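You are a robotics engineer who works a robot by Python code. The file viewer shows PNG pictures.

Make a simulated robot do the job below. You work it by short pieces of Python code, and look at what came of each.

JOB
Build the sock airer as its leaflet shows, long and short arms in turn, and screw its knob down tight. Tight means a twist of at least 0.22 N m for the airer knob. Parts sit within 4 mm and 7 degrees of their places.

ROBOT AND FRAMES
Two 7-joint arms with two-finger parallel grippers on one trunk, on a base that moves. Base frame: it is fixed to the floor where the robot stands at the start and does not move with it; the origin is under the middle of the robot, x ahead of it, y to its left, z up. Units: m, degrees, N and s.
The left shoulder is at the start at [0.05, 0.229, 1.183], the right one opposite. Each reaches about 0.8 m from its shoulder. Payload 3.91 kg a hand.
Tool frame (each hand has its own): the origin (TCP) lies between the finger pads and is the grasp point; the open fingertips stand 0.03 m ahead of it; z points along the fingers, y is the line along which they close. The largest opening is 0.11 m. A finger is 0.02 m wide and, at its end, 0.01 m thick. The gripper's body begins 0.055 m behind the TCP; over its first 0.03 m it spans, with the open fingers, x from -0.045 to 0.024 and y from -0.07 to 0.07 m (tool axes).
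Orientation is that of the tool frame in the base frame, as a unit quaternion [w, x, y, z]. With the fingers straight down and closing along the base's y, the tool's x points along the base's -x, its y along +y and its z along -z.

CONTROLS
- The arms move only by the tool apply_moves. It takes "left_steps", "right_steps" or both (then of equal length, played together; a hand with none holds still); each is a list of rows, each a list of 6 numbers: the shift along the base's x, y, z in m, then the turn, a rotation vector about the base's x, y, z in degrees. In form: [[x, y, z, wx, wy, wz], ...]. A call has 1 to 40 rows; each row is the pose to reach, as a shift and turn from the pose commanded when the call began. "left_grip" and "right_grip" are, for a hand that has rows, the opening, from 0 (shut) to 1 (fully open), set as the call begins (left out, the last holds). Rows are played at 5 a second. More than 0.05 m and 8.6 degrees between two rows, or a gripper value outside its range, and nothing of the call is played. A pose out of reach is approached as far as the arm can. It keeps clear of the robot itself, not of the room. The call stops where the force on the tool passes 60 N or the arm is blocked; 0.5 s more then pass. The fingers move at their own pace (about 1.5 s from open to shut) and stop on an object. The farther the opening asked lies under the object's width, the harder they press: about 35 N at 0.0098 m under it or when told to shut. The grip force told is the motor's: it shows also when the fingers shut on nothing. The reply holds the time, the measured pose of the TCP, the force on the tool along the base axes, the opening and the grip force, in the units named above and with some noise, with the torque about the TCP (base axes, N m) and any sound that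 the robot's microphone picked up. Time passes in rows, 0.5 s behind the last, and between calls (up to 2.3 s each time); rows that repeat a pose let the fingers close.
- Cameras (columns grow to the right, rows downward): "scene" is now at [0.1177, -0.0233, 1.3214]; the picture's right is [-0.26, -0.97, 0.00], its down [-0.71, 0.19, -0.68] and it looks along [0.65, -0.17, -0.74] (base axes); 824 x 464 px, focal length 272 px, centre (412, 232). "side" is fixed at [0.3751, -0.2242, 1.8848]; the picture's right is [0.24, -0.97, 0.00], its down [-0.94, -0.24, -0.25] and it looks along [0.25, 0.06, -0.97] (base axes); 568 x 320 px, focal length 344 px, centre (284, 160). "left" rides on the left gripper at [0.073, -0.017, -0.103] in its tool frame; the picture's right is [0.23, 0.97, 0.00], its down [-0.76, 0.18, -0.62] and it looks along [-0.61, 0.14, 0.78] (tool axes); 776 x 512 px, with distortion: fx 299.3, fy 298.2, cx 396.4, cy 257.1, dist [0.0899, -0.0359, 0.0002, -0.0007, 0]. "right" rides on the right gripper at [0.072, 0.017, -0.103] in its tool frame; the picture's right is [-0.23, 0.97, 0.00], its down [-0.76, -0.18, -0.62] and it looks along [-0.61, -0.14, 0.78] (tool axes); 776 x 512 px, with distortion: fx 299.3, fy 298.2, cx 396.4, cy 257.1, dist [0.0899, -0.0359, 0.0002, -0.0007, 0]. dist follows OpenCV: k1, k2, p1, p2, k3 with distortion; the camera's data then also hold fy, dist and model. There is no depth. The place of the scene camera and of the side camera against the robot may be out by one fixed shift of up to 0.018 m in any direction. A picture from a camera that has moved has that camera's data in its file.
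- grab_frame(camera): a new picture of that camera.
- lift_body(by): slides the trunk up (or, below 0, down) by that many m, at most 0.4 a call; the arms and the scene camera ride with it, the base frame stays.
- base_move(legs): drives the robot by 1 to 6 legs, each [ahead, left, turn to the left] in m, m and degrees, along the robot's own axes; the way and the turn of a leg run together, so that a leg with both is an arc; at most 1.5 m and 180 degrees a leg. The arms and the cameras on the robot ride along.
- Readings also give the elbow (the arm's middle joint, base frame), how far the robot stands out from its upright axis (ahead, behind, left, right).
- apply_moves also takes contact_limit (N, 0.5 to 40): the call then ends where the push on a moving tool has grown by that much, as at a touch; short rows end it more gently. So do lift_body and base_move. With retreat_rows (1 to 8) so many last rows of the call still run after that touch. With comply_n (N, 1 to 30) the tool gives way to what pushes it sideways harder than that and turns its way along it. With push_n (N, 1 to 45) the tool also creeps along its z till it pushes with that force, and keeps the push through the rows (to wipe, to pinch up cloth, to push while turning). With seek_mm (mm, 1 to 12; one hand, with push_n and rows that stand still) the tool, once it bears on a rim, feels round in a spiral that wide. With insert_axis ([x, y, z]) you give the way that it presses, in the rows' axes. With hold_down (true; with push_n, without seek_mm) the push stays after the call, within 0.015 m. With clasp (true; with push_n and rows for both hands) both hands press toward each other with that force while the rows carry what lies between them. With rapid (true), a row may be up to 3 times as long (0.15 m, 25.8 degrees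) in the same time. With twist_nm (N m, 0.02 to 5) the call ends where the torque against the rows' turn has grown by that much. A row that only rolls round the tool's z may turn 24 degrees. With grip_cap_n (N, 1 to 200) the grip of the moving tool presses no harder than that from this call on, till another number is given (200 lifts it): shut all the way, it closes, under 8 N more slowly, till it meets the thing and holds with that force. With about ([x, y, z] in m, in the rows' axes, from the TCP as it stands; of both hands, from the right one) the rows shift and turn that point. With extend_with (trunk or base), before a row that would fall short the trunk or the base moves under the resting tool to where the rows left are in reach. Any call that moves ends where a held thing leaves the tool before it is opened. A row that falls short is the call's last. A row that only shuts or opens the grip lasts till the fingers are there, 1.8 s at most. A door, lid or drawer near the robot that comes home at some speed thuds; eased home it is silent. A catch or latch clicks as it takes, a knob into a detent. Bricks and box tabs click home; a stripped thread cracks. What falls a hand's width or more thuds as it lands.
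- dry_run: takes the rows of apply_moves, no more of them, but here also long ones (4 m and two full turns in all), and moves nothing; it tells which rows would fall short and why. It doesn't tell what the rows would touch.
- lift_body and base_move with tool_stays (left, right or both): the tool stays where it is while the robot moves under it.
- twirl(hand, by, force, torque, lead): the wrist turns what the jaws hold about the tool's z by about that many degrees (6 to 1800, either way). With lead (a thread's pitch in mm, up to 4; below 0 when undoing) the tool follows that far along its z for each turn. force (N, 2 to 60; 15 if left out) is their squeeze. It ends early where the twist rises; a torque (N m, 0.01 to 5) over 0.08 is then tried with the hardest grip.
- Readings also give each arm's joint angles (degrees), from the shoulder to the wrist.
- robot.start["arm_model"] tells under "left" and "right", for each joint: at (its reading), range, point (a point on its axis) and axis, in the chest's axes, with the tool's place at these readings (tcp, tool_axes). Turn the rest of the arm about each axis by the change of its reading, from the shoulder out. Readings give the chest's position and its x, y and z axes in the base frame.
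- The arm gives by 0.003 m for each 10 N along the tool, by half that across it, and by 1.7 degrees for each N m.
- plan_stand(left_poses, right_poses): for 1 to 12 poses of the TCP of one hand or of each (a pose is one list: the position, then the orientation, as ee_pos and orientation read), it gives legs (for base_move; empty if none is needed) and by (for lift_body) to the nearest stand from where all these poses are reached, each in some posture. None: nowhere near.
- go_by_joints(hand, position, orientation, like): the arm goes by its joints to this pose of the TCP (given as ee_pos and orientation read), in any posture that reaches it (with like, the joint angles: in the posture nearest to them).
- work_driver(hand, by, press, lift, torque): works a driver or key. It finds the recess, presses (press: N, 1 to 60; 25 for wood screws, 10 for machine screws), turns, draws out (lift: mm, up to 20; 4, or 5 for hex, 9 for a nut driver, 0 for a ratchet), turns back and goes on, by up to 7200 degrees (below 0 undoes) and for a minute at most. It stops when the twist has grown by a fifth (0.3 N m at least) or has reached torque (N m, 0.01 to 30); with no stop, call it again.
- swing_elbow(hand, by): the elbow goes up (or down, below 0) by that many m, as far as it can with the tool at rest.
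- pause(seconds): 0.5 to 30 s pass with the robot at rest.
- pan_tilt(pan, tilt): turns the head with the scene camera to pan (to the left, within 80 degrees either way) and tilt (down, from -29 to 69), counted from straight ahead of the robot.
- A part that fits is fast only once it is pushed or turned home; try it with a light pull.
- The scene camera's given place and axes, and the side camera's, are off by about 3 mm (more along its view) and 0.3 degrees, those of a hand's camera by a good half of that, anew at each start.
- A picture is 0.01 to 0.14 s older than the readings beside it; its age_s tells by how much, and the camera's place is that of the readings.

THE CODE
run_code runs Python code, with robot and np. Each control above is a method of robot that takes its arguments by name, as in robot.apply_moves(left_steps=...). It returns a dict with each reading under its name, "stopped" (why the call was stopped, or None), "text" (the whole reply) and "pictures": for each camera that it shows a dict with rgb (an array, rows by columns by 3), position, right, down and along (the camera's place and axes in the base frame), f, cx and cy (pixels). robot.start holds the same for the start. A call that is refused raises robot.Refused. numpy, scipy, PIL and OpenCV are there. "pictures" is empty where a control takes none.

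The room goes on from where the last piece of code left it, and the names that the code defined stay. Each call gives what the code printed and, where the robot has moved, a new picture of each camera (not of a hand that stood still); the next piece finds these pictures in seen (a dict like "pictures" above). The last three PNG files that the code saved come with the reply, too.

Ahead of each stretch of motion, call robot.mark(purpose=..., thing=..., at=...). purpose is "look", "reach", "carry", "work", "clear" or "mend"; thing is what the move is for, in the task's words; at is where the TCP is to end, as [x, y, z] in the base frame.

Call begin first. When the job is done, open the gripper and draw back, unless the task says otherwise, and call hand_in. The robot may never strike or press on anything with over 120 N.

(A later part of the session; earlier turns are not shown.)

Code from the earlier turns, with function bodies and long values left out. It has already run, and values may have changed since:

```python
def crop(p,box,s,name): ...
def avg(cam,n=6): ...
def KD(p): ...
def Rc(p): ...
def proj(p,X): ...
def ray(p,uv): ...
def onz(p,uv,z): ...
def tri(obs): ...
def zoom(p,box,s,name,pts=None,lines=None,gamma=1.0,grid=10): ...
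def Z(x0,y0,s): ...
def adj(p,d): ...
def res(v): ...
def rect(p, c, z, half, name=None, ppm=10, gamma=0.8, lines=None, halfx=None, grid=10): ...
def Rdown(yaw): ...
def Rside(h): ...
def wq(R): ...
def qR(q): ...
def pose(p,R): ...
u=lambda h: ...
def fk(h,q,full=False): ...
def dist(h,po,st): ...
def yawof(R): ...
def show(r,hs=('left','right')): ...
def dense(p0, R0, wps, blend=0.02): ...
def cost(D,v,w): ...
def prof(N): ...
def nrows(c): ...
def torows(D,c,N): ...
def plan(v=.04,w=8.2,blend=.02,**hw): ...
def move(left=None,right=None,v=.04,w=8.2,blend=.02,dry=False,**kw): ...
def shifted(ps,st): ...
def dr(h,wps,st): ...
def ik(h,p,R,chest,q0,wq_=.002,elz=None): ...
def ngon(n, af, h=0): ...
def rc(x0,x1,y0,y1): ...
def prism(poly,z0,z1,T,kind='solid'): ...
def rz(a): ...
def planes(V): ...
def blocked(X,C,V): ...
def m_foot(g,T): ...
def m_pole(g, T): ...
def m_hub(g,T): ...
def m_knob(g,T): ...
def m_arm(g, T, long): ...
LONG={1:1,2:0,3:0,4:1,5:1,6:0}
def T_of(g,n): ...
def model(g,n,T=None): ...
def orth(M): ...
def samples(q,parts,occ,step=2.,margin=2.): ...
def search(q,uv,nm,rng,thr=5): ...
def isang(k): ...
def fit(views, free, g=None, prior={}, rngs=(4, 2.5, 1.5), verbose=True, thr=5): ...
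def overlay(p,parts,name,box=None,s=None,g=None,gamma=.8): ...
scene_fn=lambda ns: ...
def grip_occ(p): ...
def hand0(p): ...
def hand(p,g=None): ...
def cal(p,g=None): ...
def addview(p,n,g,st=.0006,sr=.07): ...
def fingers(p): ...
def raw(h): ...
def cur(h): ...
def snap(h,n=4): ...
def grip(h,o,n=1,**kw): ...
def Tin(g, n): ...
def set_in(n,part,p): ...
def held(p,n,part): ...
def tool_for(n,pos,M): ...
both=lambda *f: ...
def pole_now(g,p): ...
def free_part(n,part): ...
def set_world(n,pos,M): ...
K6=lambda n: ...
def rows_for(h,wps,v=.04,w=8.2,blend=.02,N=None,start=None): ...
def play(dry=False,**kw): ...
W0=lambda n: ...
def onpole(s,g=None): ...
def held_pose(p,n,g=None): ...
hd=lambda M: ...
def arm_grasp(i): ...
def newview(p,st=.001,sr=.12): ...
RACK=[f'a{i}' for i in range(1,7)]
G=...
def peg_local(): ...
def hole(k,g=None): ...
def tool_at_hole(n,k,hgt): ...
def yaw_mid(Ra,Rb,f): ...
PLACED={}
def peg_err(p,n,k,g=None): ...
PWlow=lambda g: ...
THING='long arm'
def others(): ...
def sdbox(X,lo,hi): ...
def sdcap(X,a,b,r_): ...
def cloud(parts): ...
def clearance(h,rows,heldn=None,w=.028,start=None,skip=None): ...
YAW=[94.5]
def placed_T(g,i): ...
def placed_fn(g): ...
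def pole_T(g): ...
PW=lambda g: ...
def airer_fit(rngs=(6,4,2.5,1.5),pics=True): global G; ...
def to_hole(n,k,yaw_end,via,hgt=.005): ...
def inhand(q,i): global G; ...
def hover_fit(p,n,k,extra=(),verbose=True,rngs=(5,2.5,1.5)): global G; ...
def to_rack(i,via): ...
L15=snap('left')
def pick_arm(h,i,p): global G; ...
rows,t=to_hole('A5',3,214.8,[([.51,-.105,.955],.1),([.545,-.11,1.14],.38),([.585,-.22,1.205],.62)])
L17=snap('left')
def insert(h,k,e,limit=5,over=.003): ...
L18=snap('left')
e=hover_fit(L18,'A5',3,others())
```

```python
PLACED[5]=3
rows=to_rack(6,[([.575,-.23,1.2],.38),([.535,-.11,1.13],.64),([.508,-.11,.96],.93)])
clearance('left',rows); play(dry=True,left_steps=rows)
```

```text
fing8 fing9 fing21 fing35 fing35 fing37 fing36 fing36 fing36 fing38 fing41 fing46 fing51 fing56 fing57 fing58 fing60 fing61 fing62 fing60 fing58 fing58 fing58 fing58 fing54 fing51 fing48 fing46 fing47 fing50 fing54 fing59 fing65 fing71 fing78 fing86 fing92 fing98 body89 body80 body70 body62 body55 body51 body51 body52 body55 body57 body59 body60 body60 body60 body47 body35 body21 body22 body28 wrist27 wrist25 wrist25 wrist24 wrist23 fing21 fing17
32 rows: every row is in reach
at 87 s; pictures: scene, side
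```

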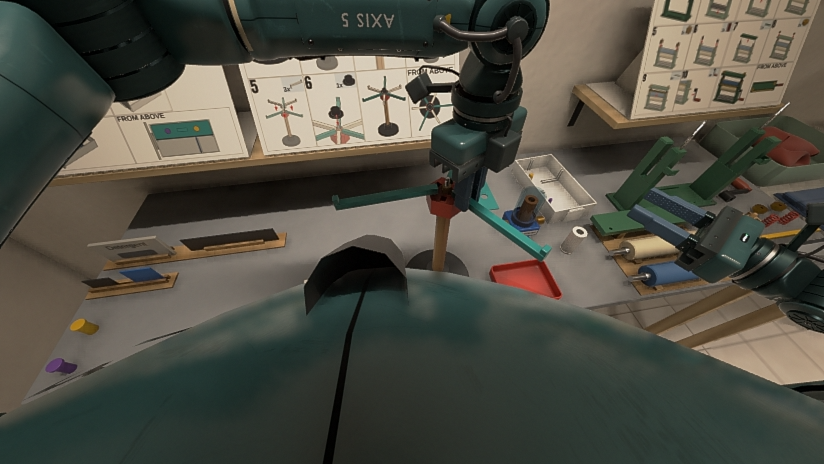

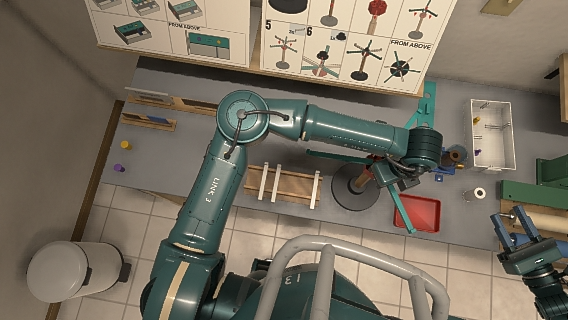

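```python
rows=to_rack(6,[([.575,-.23,1.2],.4),([.535,-.11,1.13],.68),([.508,-.115,.95],.99)])
clearance('left',rows)
robot.mark(purpose="clear", thing="long arm", at=list(raw('left')[0])); r=grip('left',.25)
robot.mark(purpose="reach", thing="short arm", at=list(arm_grasp(6)[0]))
r=play(left_steps=rows)
L19=snap('left')
_=airer_fit(rngs=(8,5,3,1.5))
```

```text
fing8 fing9 fing21 fing36 fing35 fing37 fing36 fing36 fing36 fing38 fing40 fing45 fing50 fing55 fing57 fing58 fing59 fing60 fing61 fing61 fing59 fing58 fing58 fing59 fing56 fing54 fing50 fing47 fing46 fing46 fing48 fing51 fing55 fing60 fing66 fing72 fing79 fing86 fing91 body91 body80 body70 body61 body54 body50 body49 body51 body53 body55 body55 body55 body53 body51 body49 body41 body38 body30 body32 body34 wrist27 wrist25 wrist25 wrist24 wrist23 fing21 fing17
t 88.2 stopped None {'left_mean force': [-0.08, -0.26, 0.78], 'right_mean force': [0.3, -0.01, 0.14], "left joints allow a turn about the tool's z of": [290.0, -50.0]} chest [0.1996, -0.3025, 1.2775]
  left [0.5733, -0.4119, 1.1315] yaw -145.1 z [-0.0326 -0.0228 -0.9992] F [0.0, -0.2, 0.3] T [0.01, 0.01, 0.01] w 0.0281 g 0.1 q [100.8, -2.8, -93.5, 86.6, -77.2, 85.5, 123.5] el [0.5505, -0.1103, 1.3346]
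t 95.3 stopped None {"left joints allow a turn about the tool's z of": [100.0, -290.0]} chest [0.1996, -0.3025, 1.2779]
  left [0.5217, -0.2724, 0.903] yaw 4.5 z [ 0.0019  0.0021 -1.    ] F [0.3, -0.1, 0.0] T [-0.02, -0.02, -0.03] w 0.0281 g 0.0 q [64.8, 21.6, -99.7, 109.6, -118.9, 81.1, -83.3] el [0.5133, 0.0239, 1.1499]
n,med: [(592, 0.38), (555, 0.2), (453, 0.25)]
{'Ut0': 599.5, 'Ut1': -391.67, 'Ut2': 1071.99, 'Ur0': -0.13, 'Ur1': 0.81, 'Ur2': 0.54, 'd1h': 2.98, 'e1h': -0.51, 'd4h': 1.97, 'e4h': 0.18, 'd5h': 3.31, 'e5h': -0.53}
at 95 s; pictures: scene, left, side, b.png, c.png
```

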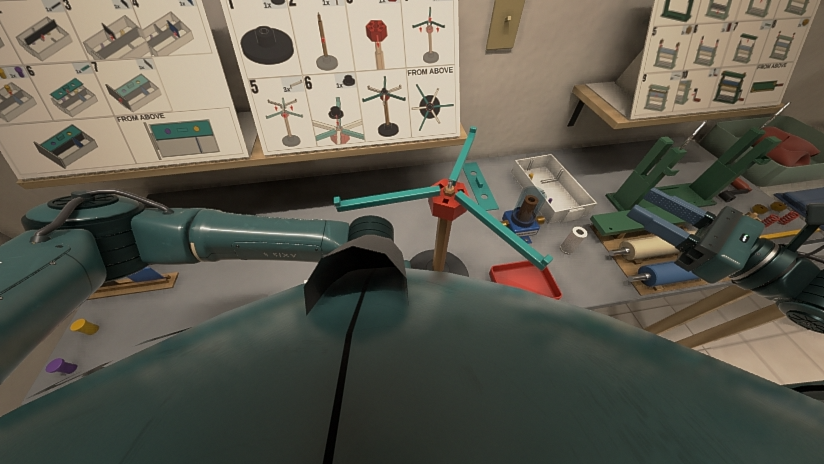

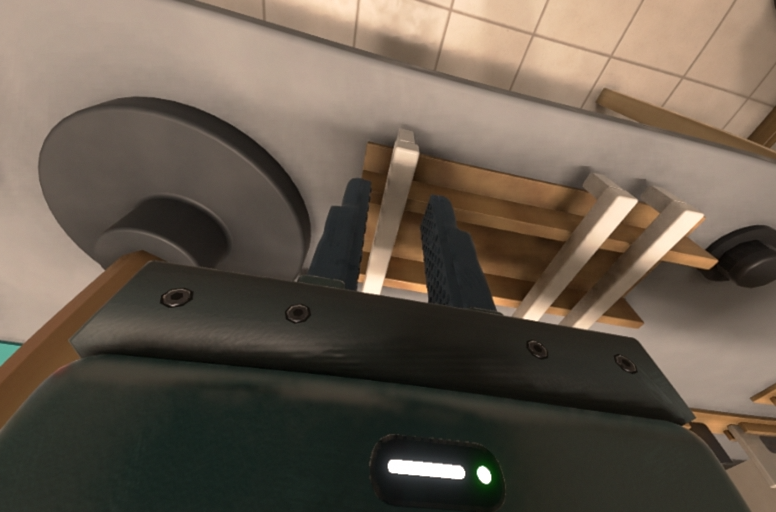

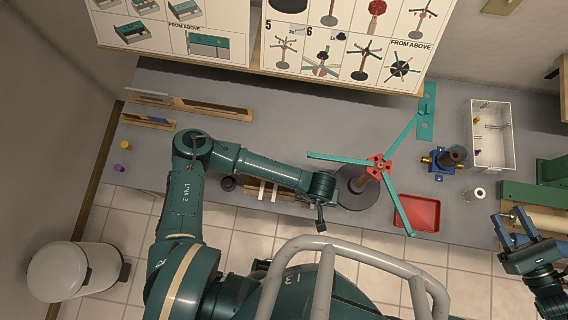

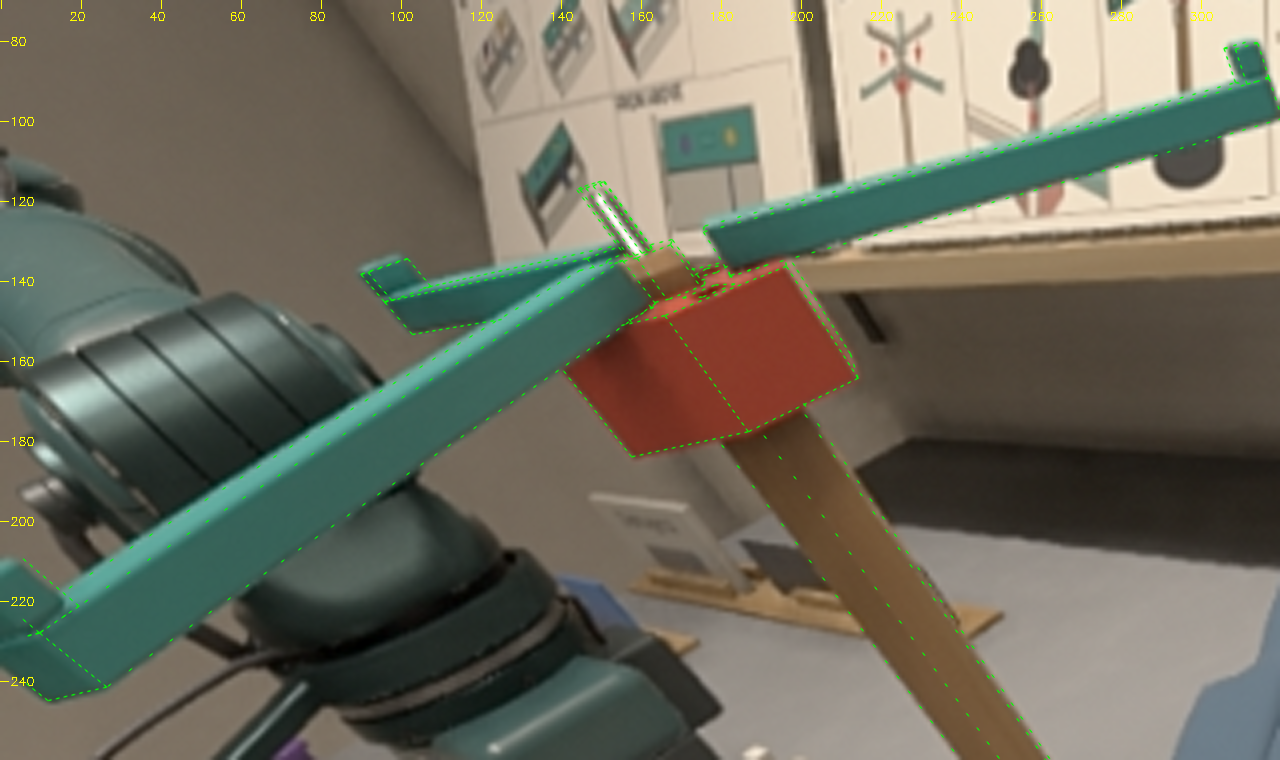

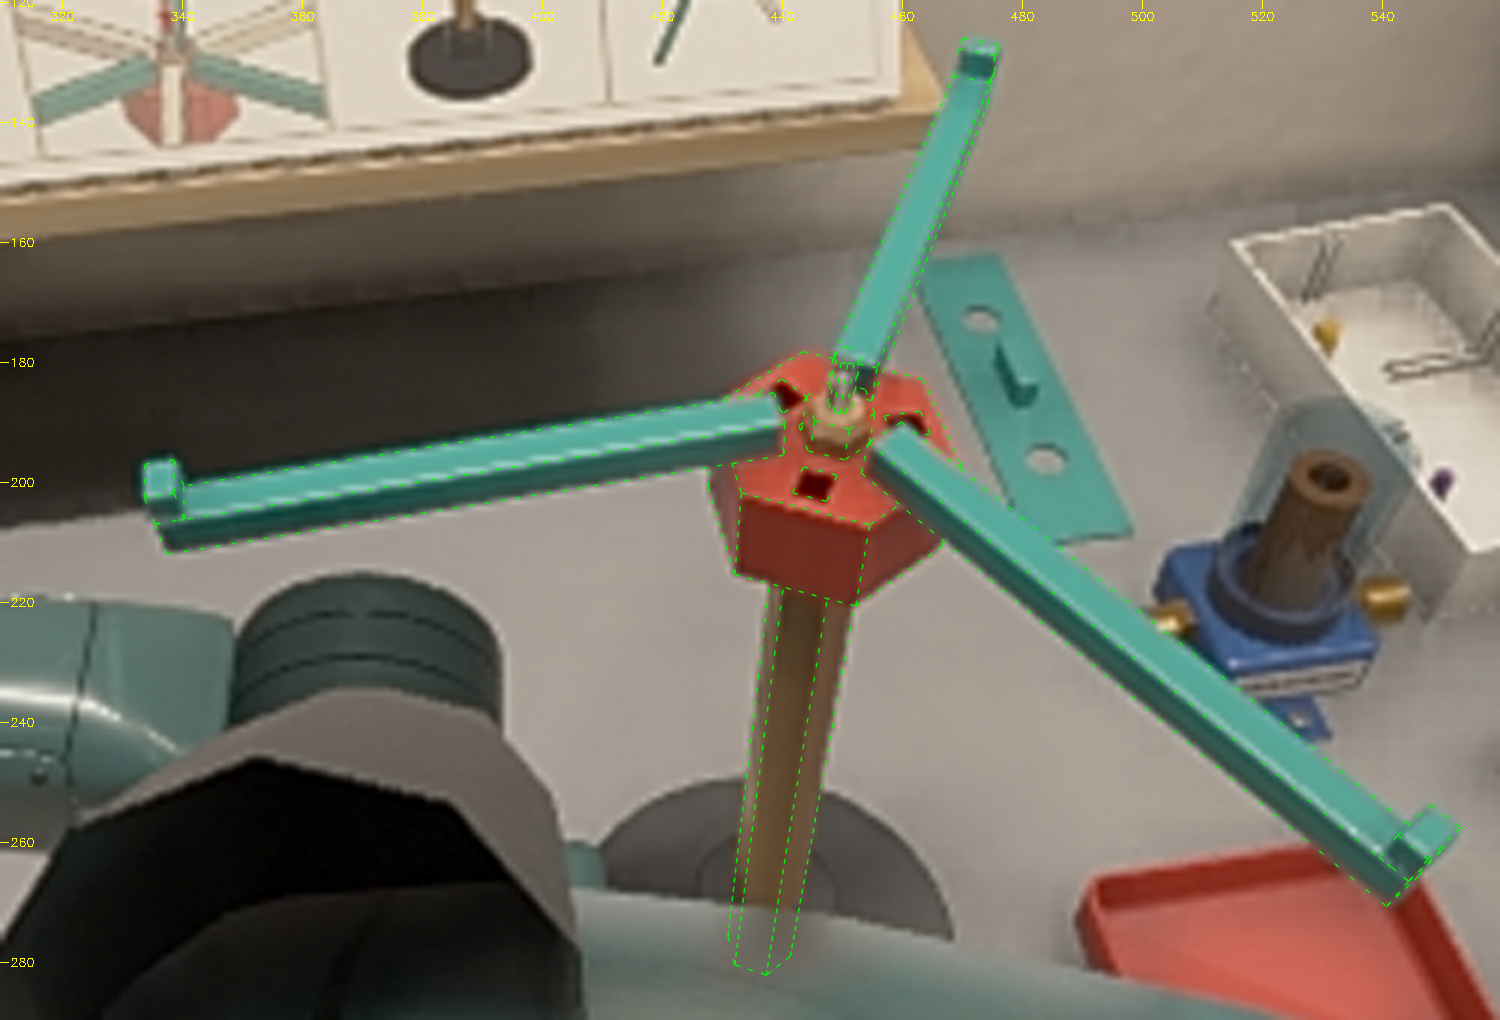

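```python
THING='short arm'
L20=pick_arm('left',6,L19)
rowsA,t=to_hole('A6',4,-84.9,[([.51,-.115,.95],0),([.53,-.11,1.14],.15),([.575,-.22,1.21],.55)])
clearance('left',rowsA,'A6',w=.011); play(dry=True,left_steps=rowsA+[list(np.array(rowsA[-1])+[0,0,-.028,0,0,0])])
rowsB,t=to_hole('A6',4,275.1,[([.51,-.11,.95],.07),([.545,-.11,1.14],.33),([.585,-.22,1.205],.58)])
clearance('left',rowsB,'A6',w=.011); play(dry=True,left_steps=rowsB+[list(np.array(rowsB[-1])+[0,0,-.028,0,0,0])])
```

```text
n,med: [(783, 0.36)]
{'V15_t0': -0.56, 'V15_r0': -0.14, 'V15_t1': 0.58, 'V15_r1': 0.03, 'V15_t2': 1.1, 'V15_r2': -0.02}
t 96.8 stopped None {"left joints allow a turn about the tool's z of": [100.0, -290.0]} chest [0.1995, -0.3025, 1.2779]
  left [0.5242, -0.274, 0.8834] yaw 4.5 z [ 0.002   0.0001 -1.    ] F [-0.2, -0.3, -0.3] T [-0.02, -0.01, 0.0] w 0.0281 g 0.1 q [63.1, 20.9, -100.9, 106.4, -120.6, 78.8, -84.5] el [0.5142, 0.0181, 1.139]
t 97.5 stopped None {'left_mean force': [0.14, 0.12, 0.63], 'right_mean force': [0.14, 0.16, -0.11], "left joints allow a turn about the tool's z of": [100.0, -290.0]} chest [0.1996, -0.3025, 1.2779]
  left [0.5246, -0.274, 0.8833] yaw 4.5 z [ 0.002   0.0001 -1.    ] F [0.5, 0.1, 1.7] T [-0.04, -0.04, -0.01] w 0.0111 g 34.8 q [63.2, 20.9, -100.9, 106.5, -120.6, 78.9, -84.4] el [0.5097, 0.0175, 1.1424]
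n,med: [(546, 0.35)]
{'V16_t0': -0.33, 'V16_r0': -0.14, 'V16_t1': 0.77, 'V16_r1': -0.02, 'V16_t2': 1.06, 'V16_r2': -0.0}
n,med: [(84, 0.24)]
{'A6t0': 27.22, 'A6t1': -0.12, 'A6t2': 22.15, 'A6r0': 0.35, 'A6r1': -0.13, 'A6r2': -0.11}
wrist17 wrist16 wrist16 wrist16 wrist16 wrist16 wrist19 wrist27 held29 body29 body32 body44 body43 body43 body42 body42 body41 body46 body58 body73 body83 held73 held58 held47 held40 held39 held44 held52 held46 held45 held43 held47 held48 held46 held44 held43 held41 held29 held20 held17 held10 held8 held7 held6
23 rows: left hand would fall short: row 20, 21, 22, 23 (row 20: joint 7 at its end (1 is at the shoulder); short by 0.034 m and 7.0 degrees; another posture of the arm reaches the last pose; with extend_with the robot looks for a place from which the rows are in reach)
wrist17 wrist16 wrist16 wrist16 wrist16 wrist16 wrist18 wrist26 body25 body29 held34 held37 held47 held58 body58 body55 body52 body51 body51 body53 body55 body58 body63 cam70 cam75 cam82 cam90 held92 held89 held86 held79 held73 held66 held59 held52 held45 held39 held33 held29 held26 held24 held25 held28 held31 held34 held37 held39 held40 held41 held44 held46 held46 held46 held46 held45 held45 held44 held44 held43 held43 held42 held42 held41 held41 held40 held40 held36 held31 held27 held24 held23 held23 held20 held19 held11 held8 held7 held6
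40 rows: every row is in reach
at 98 s; pictures: scene, left, side
```

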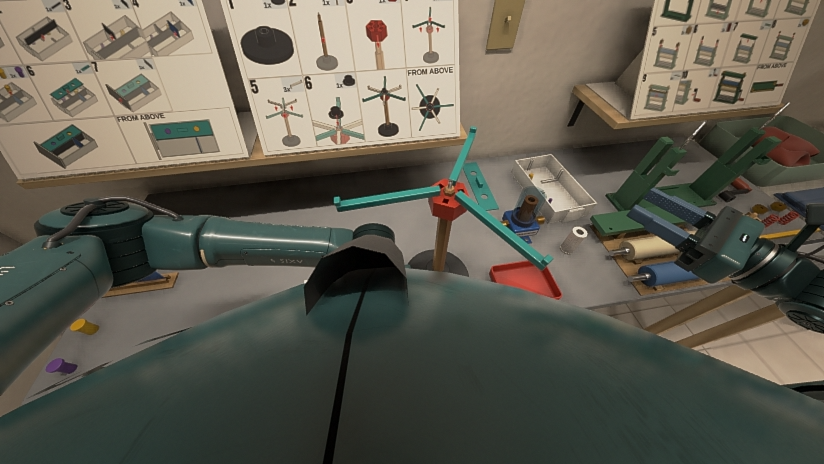

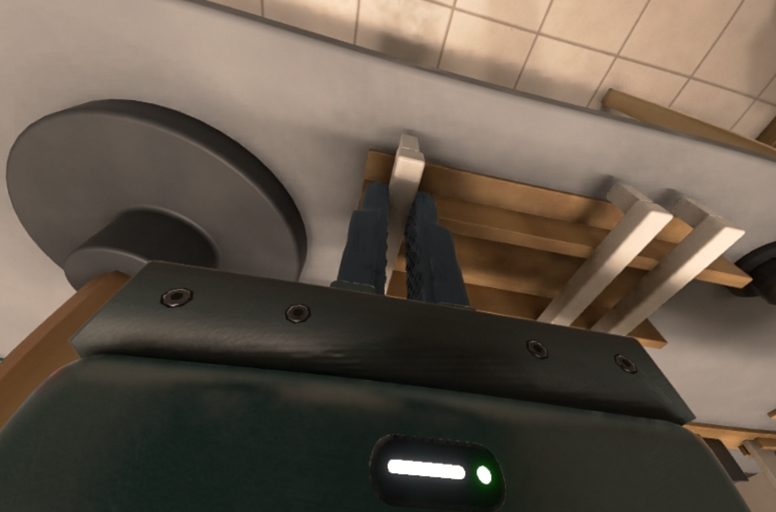

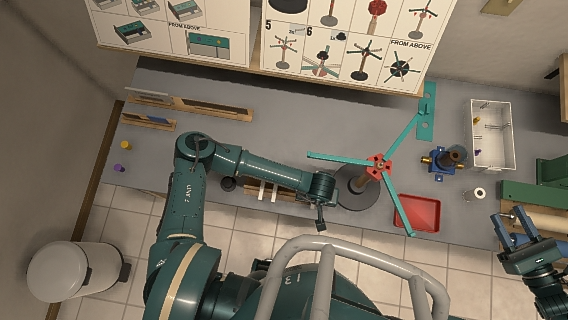

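```python
robot.mark(purpose="carry", thing="short arm", at=list(t)); r=play(left_steps=rowsB)
L21=snap('left'); e=hover_fit(L21,'A6',4,others())
```

```text
t 105.8 stopped None {"left joints allow a turn about the tool's z of": [350.0, 0.0]} chest [0.1995, -0.3026, 1.2769]
  left [0.6046, -0.4356, 1.1597] yaw -85.4 z [-0.007  -0.0017 -1.    ] F [-0.2, -1.2, 0.5] T [0.02, 0.01, -0.01] w 0.0111 g 34.7 q [114.5, -10.4, -105.9, 73.5, -60.2, 78.8, 172.2] el [0.526, -0.1481, 1.3968]
n,med: [(898, 0.39), (749, 0.49), (653, 0.27)]
{'V17_t0': 0.35, 'V17_r0': 0.02, 'V17_t1': 1.79, 'V17_r1': 0.02, 'V17_t2': 0.34, 'V17_r2': -0.06, 'A6t0': 27.41, 'A6t1': -0.2, 'A6t2': 21.83, 'A6r0': 0.29, 'A6r1': -0.03, 'A6r2': -0.01, 'Ut0': 599.82, 'Ut1': -391.86, 'Ur2': 0.67}
peg-hole (radial,side,up) mm [0.3935 0.5462 5.7818] rot [ 0.2252  0.0972 -0.6126]
at 106 s; pictures: scene, left, side, a.png, b.png
```

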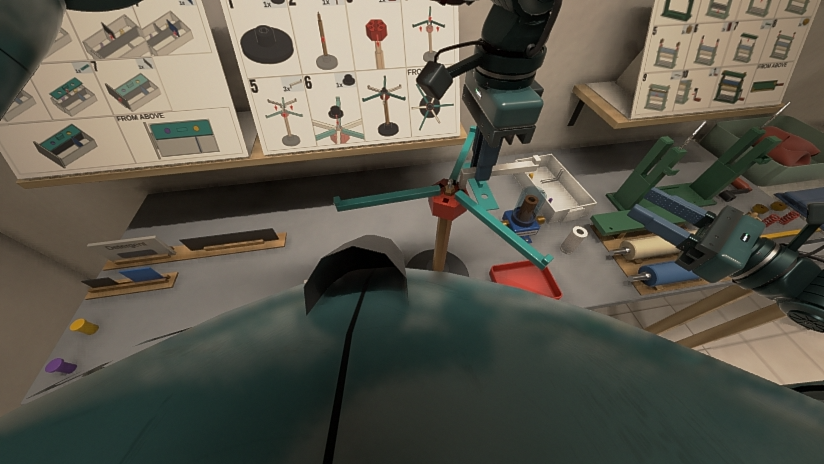

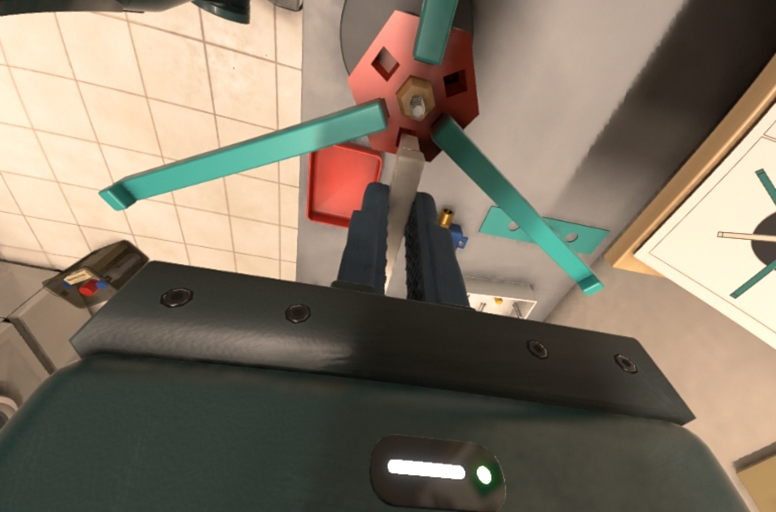

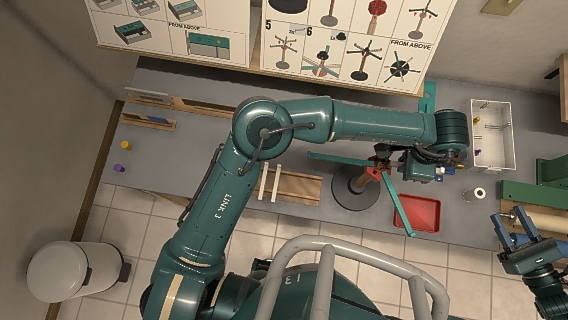

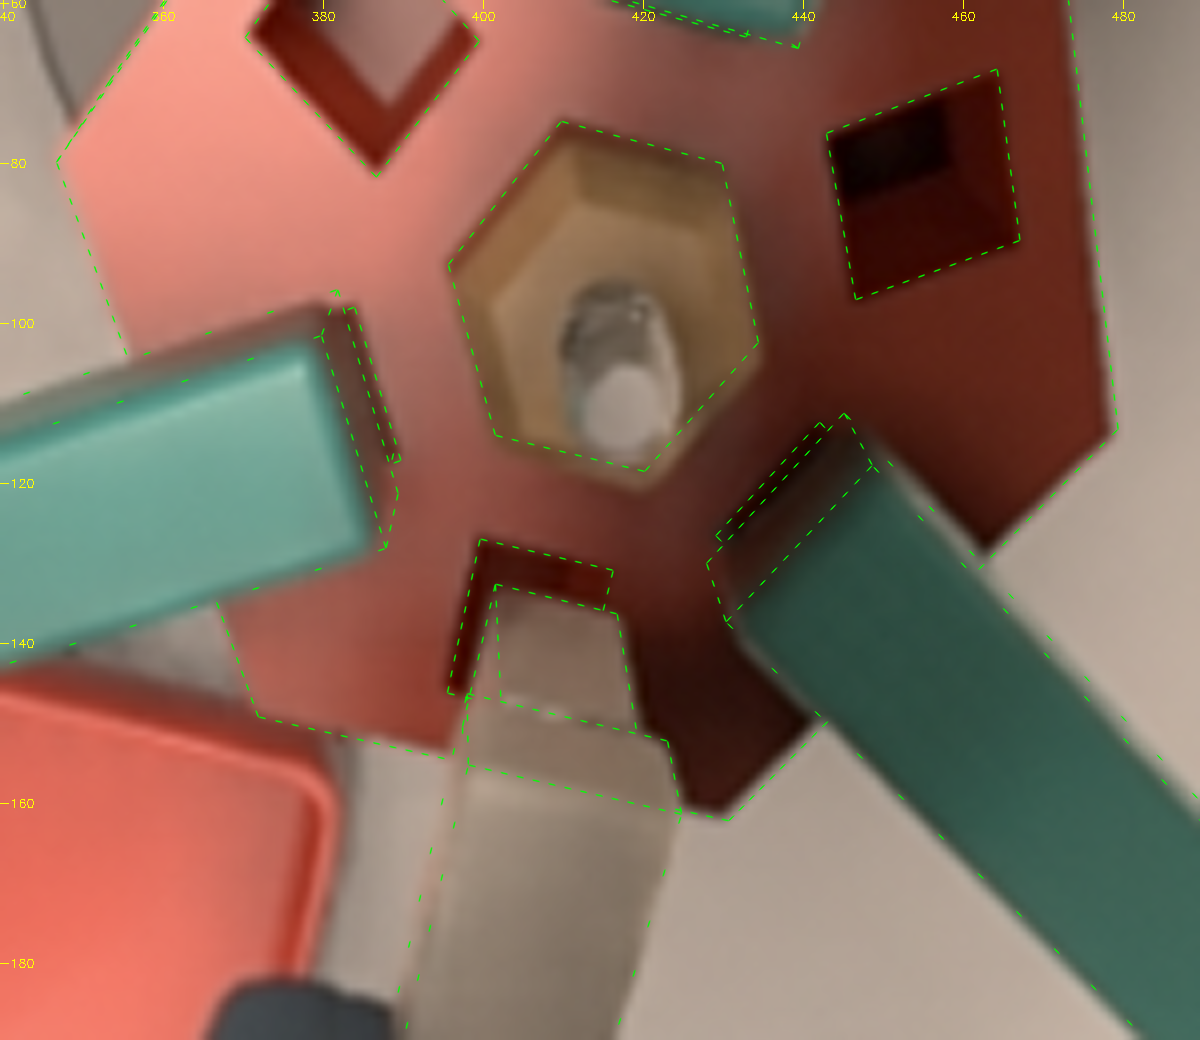

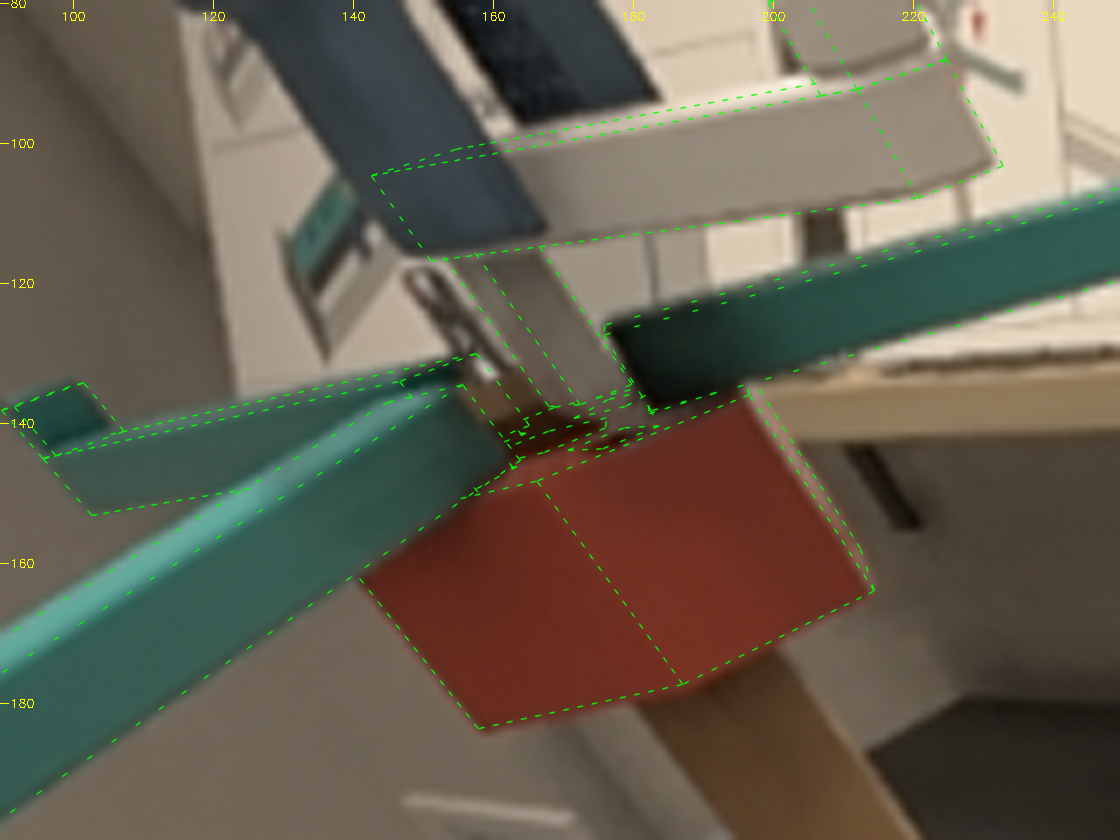

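```python
t_=robot.dry_run(left_steps=[[0,0,-.014,0,0,0],[0,0,-.029,0,0,0]])['text']; print(t_)
if 'every row' in t_:
    dep=insert('left',4,e)
    L22=snap('left'); e=hover_fit(L22,'A6',4,others())
```

```text
every row is in reach
t 108.1 stopped stopped in row 8 (left hand): the force on the tool changed by as much as was asked; the commanded pose now lies on the row's line, as far along as the tool got {"left joints allow a turn about the tool's z of": [350.0, 0.0], 'stopped in row 8 (left hand)': "the force on the tool changed by as much as was asked; the commanded pose now lies on the row's line, as far along as the tool got"} chest [0.1994, -0.3025, 1.2776]
  left [0.6034, -0.4338, 1.1346] yaw -85.4 z [-0.007  -0.0017 -1.    ] F [0.1, 0.3, 0.4] T [0.04, -0.02, 0.01] w 0.0111 g 34.9 q [114.0, -11.2, -109.8, 75.1, -59.4, 74.4, 172.3] el [0.526, -0.1527, 1.3946]
peg depth mm 19.318248979217447
n,med: [(934, 0.46), (663, 0.5), (618, 0.27)]
{'V18_t0': 0.34, 'V18_r0': 0.0, 'V18_t1': 0.73, 'V18_r1': 0.0, 'V18_t2': -0.02, 'V18_r2': -0.06, 'A6t0': 27.33, 'A6t1': -0.16, 'A6t2': 21.92, 'A6r0': 0.25, 'A6r1': -0.05, 'A6r2': -0.13, 'Ut0': 599.8, 'Ut1': -391.57, 'Ur2': 0.32}
peg-hole (radial,side,up) mm [ -0.3007  -0.5241 -19.8437] rot [ 0.3135  0.1192 -0.2813]
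at 108 s; pictures: scene, left, side, a.png, b.png
```

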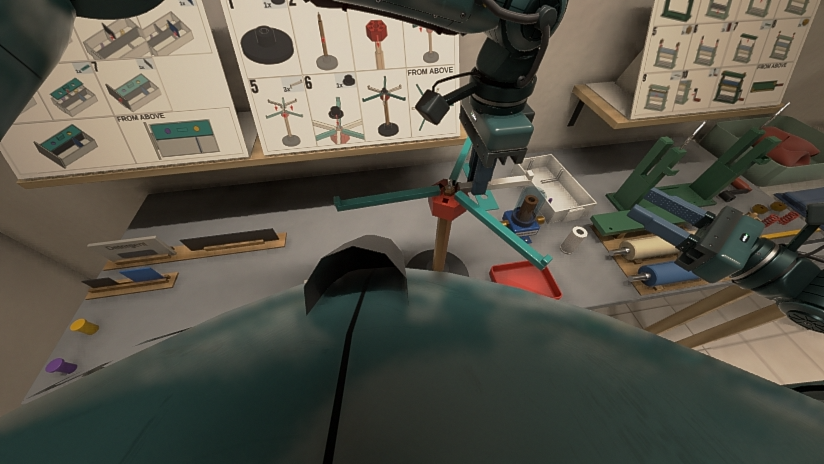

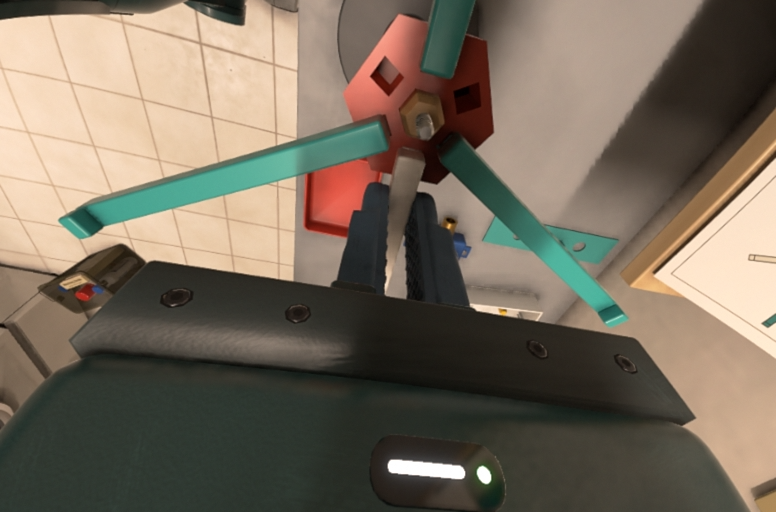

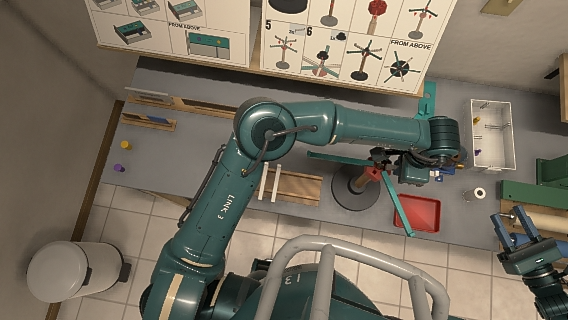

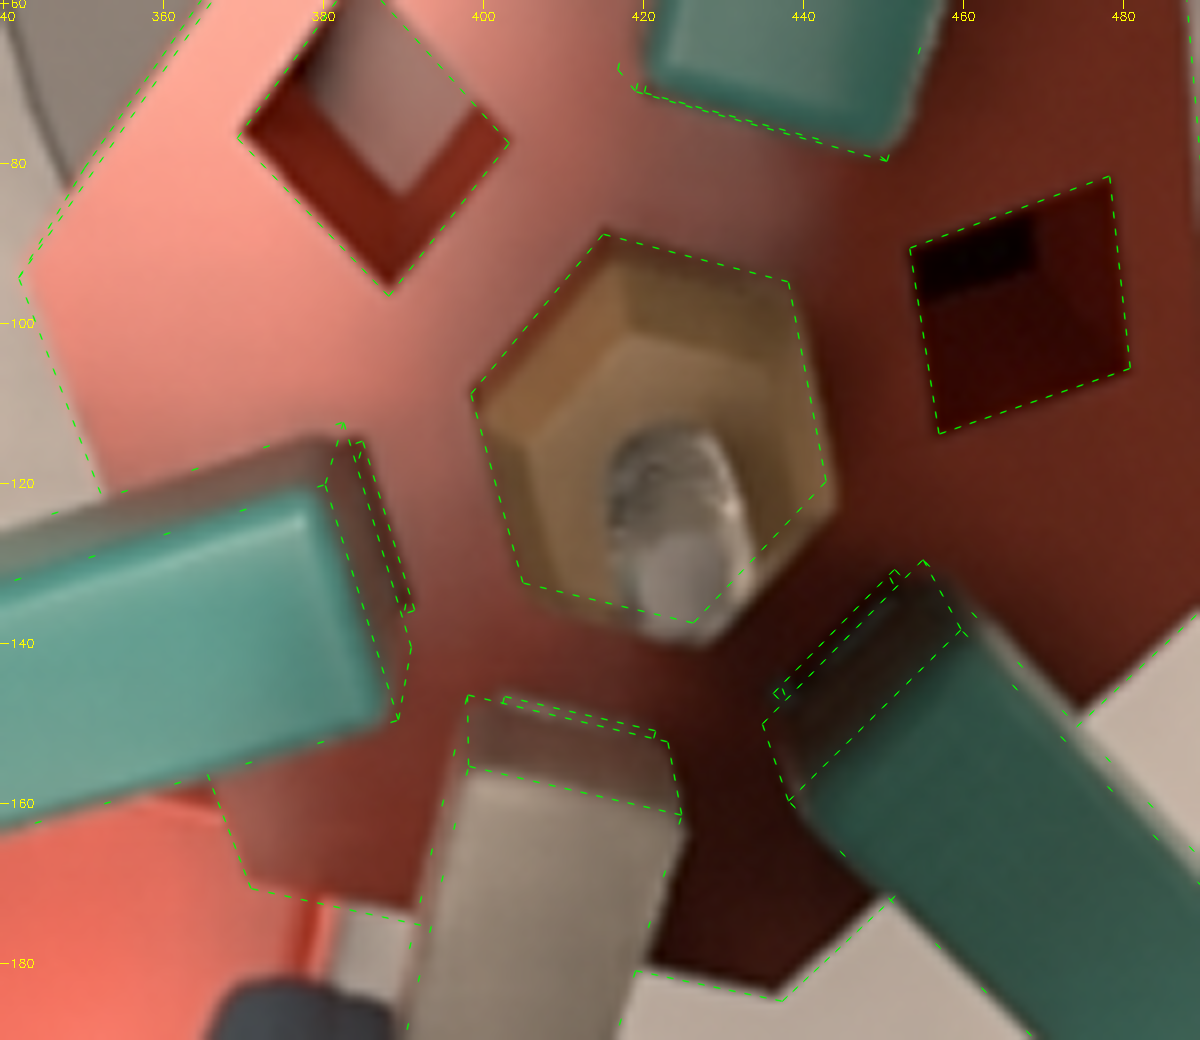

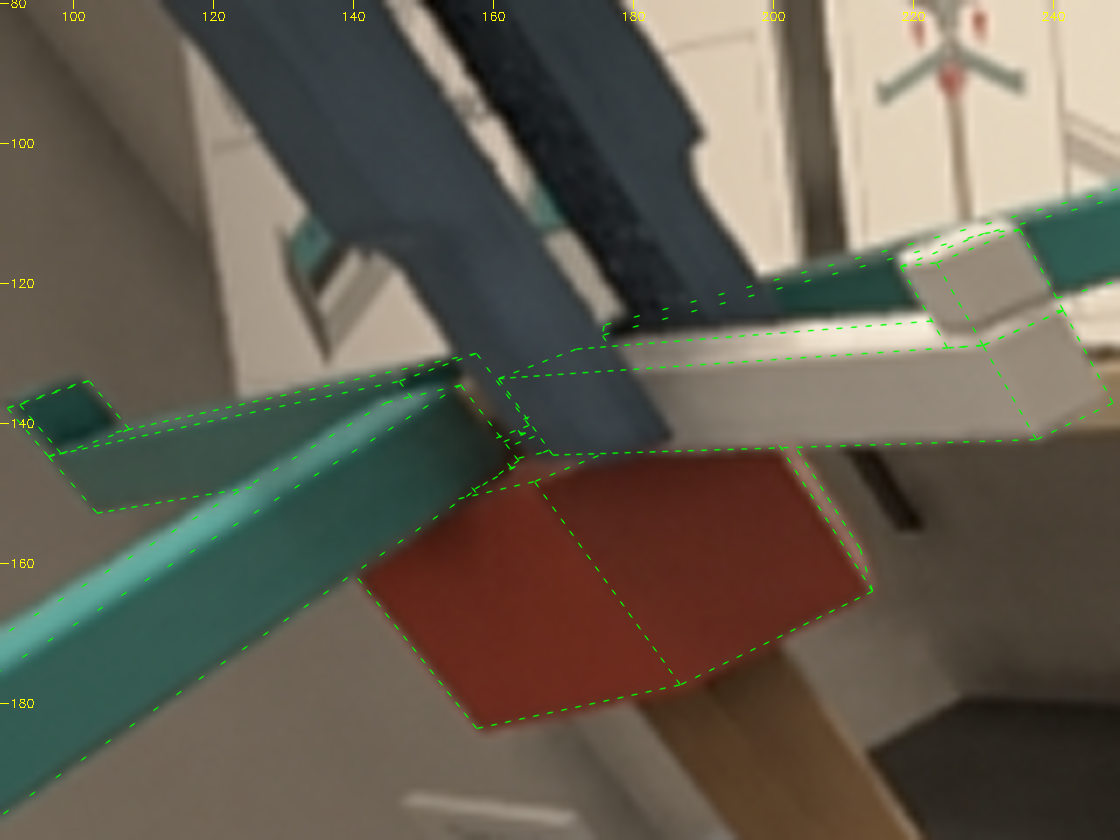

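```python
PLACED[6]=4; YAW[0]=274.6
rows=to_rack(3,[([.575,-.23,1.2],.45),([.535,-.11,1.13],.72),([.508,-.115,.97],.99)])
clearance('left',rows,w=.025)
t_=robot.dry_run(left_steps=rows)['text']; print(len(rows),t_)
if 'every row' in t_:
    robot.mark(purpose="clear", thing="short arm", at=list(raw('left')[0])); r=grip('left',.23)
    robot.mark(purpose="reach", thing="short arm", at=list(arm_grasp(3)[0]))
    r=play(left_steps=rows)
    L23=snap('left'); G['Ut1']-=.002
    _=airer_fit(rngs=(8,5,3,1.5))
```

```text
fing6 fing8 fing22 fing36 fing35 fing36 fing34 fing34 fing34 fing34 fing34 fing34 fing34 fing35 fing36 fing38 fing41 fing44 fing49 fing53 fing54 fing55 fing55 fing56 fing57 fing58 fing58 fing57 fing55 fing55 fing55 fing55 fing55 fing55 fing53 fing50 fing47 fing45 fing43 fing44 fing46 fing49 fing54 fing58 fing63 fing68 fing74 fing79 fing84 fing89 fing94 fing99 body95 body87 body78 body70 body62 body56 body51 body49 body49 body51 body54 body55 body56 body56 body55 body53 body50 body47 body38 body39 fing37 fing25 fing20 fing16
38 every row is in reach
t 108.7 stopped None {'left_mean force': [-0.14, 0.47, 0.3], 'right_mean force': [-0.21, -0.02, 0.34], "left joints allow a turn about the tool's z of": [350.0, 0.0]} chest [0.1996, -0.3025, 1.2776]
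  left [0.6033, -0.4339, 1.1345] yaw -85.4 z [-0.007  -0.0017 -1.    ] F [-0.1, 0.4, -0.1] T [0.0, 0.0, -0.03] w 0.0258 g 0.1 q [114.0, -11.2, -109.8, 75.1, -59.4, 74.4, 172.4] el [0.526, -0.1527, 1.3946]
t 116.7 stopped None {"left joints allow a turn about the tool's z of": [100.0, -300.0]} chest [0.2, -0.3022, 1.28]
  left [0.5131, -0.1565, 0.906] yaw 5.2 z [-0.0002  0.004  -1.    ] F [0.3, -0.2, -0.5] T [0.01, -0.01, -0.01] w 0.0258 g 0.1 q [75.3, 41.6, -112.6, 121.4, -117.7, 69.6, -87.7] el [0.4819, 0.1177, 1.2096]
n,med: [(679, 0.42), (638, 0.21), (533, 0.3)]
{'Ut0': 599.51, 'Ut1': -392.15, 'Ut2': 1071.83, 'Ur0': -0.49, 'Ur1': 0.31, 'Ur2': 0.16, 'd1h': 2.42, 'e1h': -0.41, 'd4h': 2.74, 'e4h': 0.29, 'd5h': 3.12, 'e5h': -0.5, 'd6h': 3.02, 'e6h': -0.44}
at 117 s; pictures: scene, left, side, b.png, c.png
```

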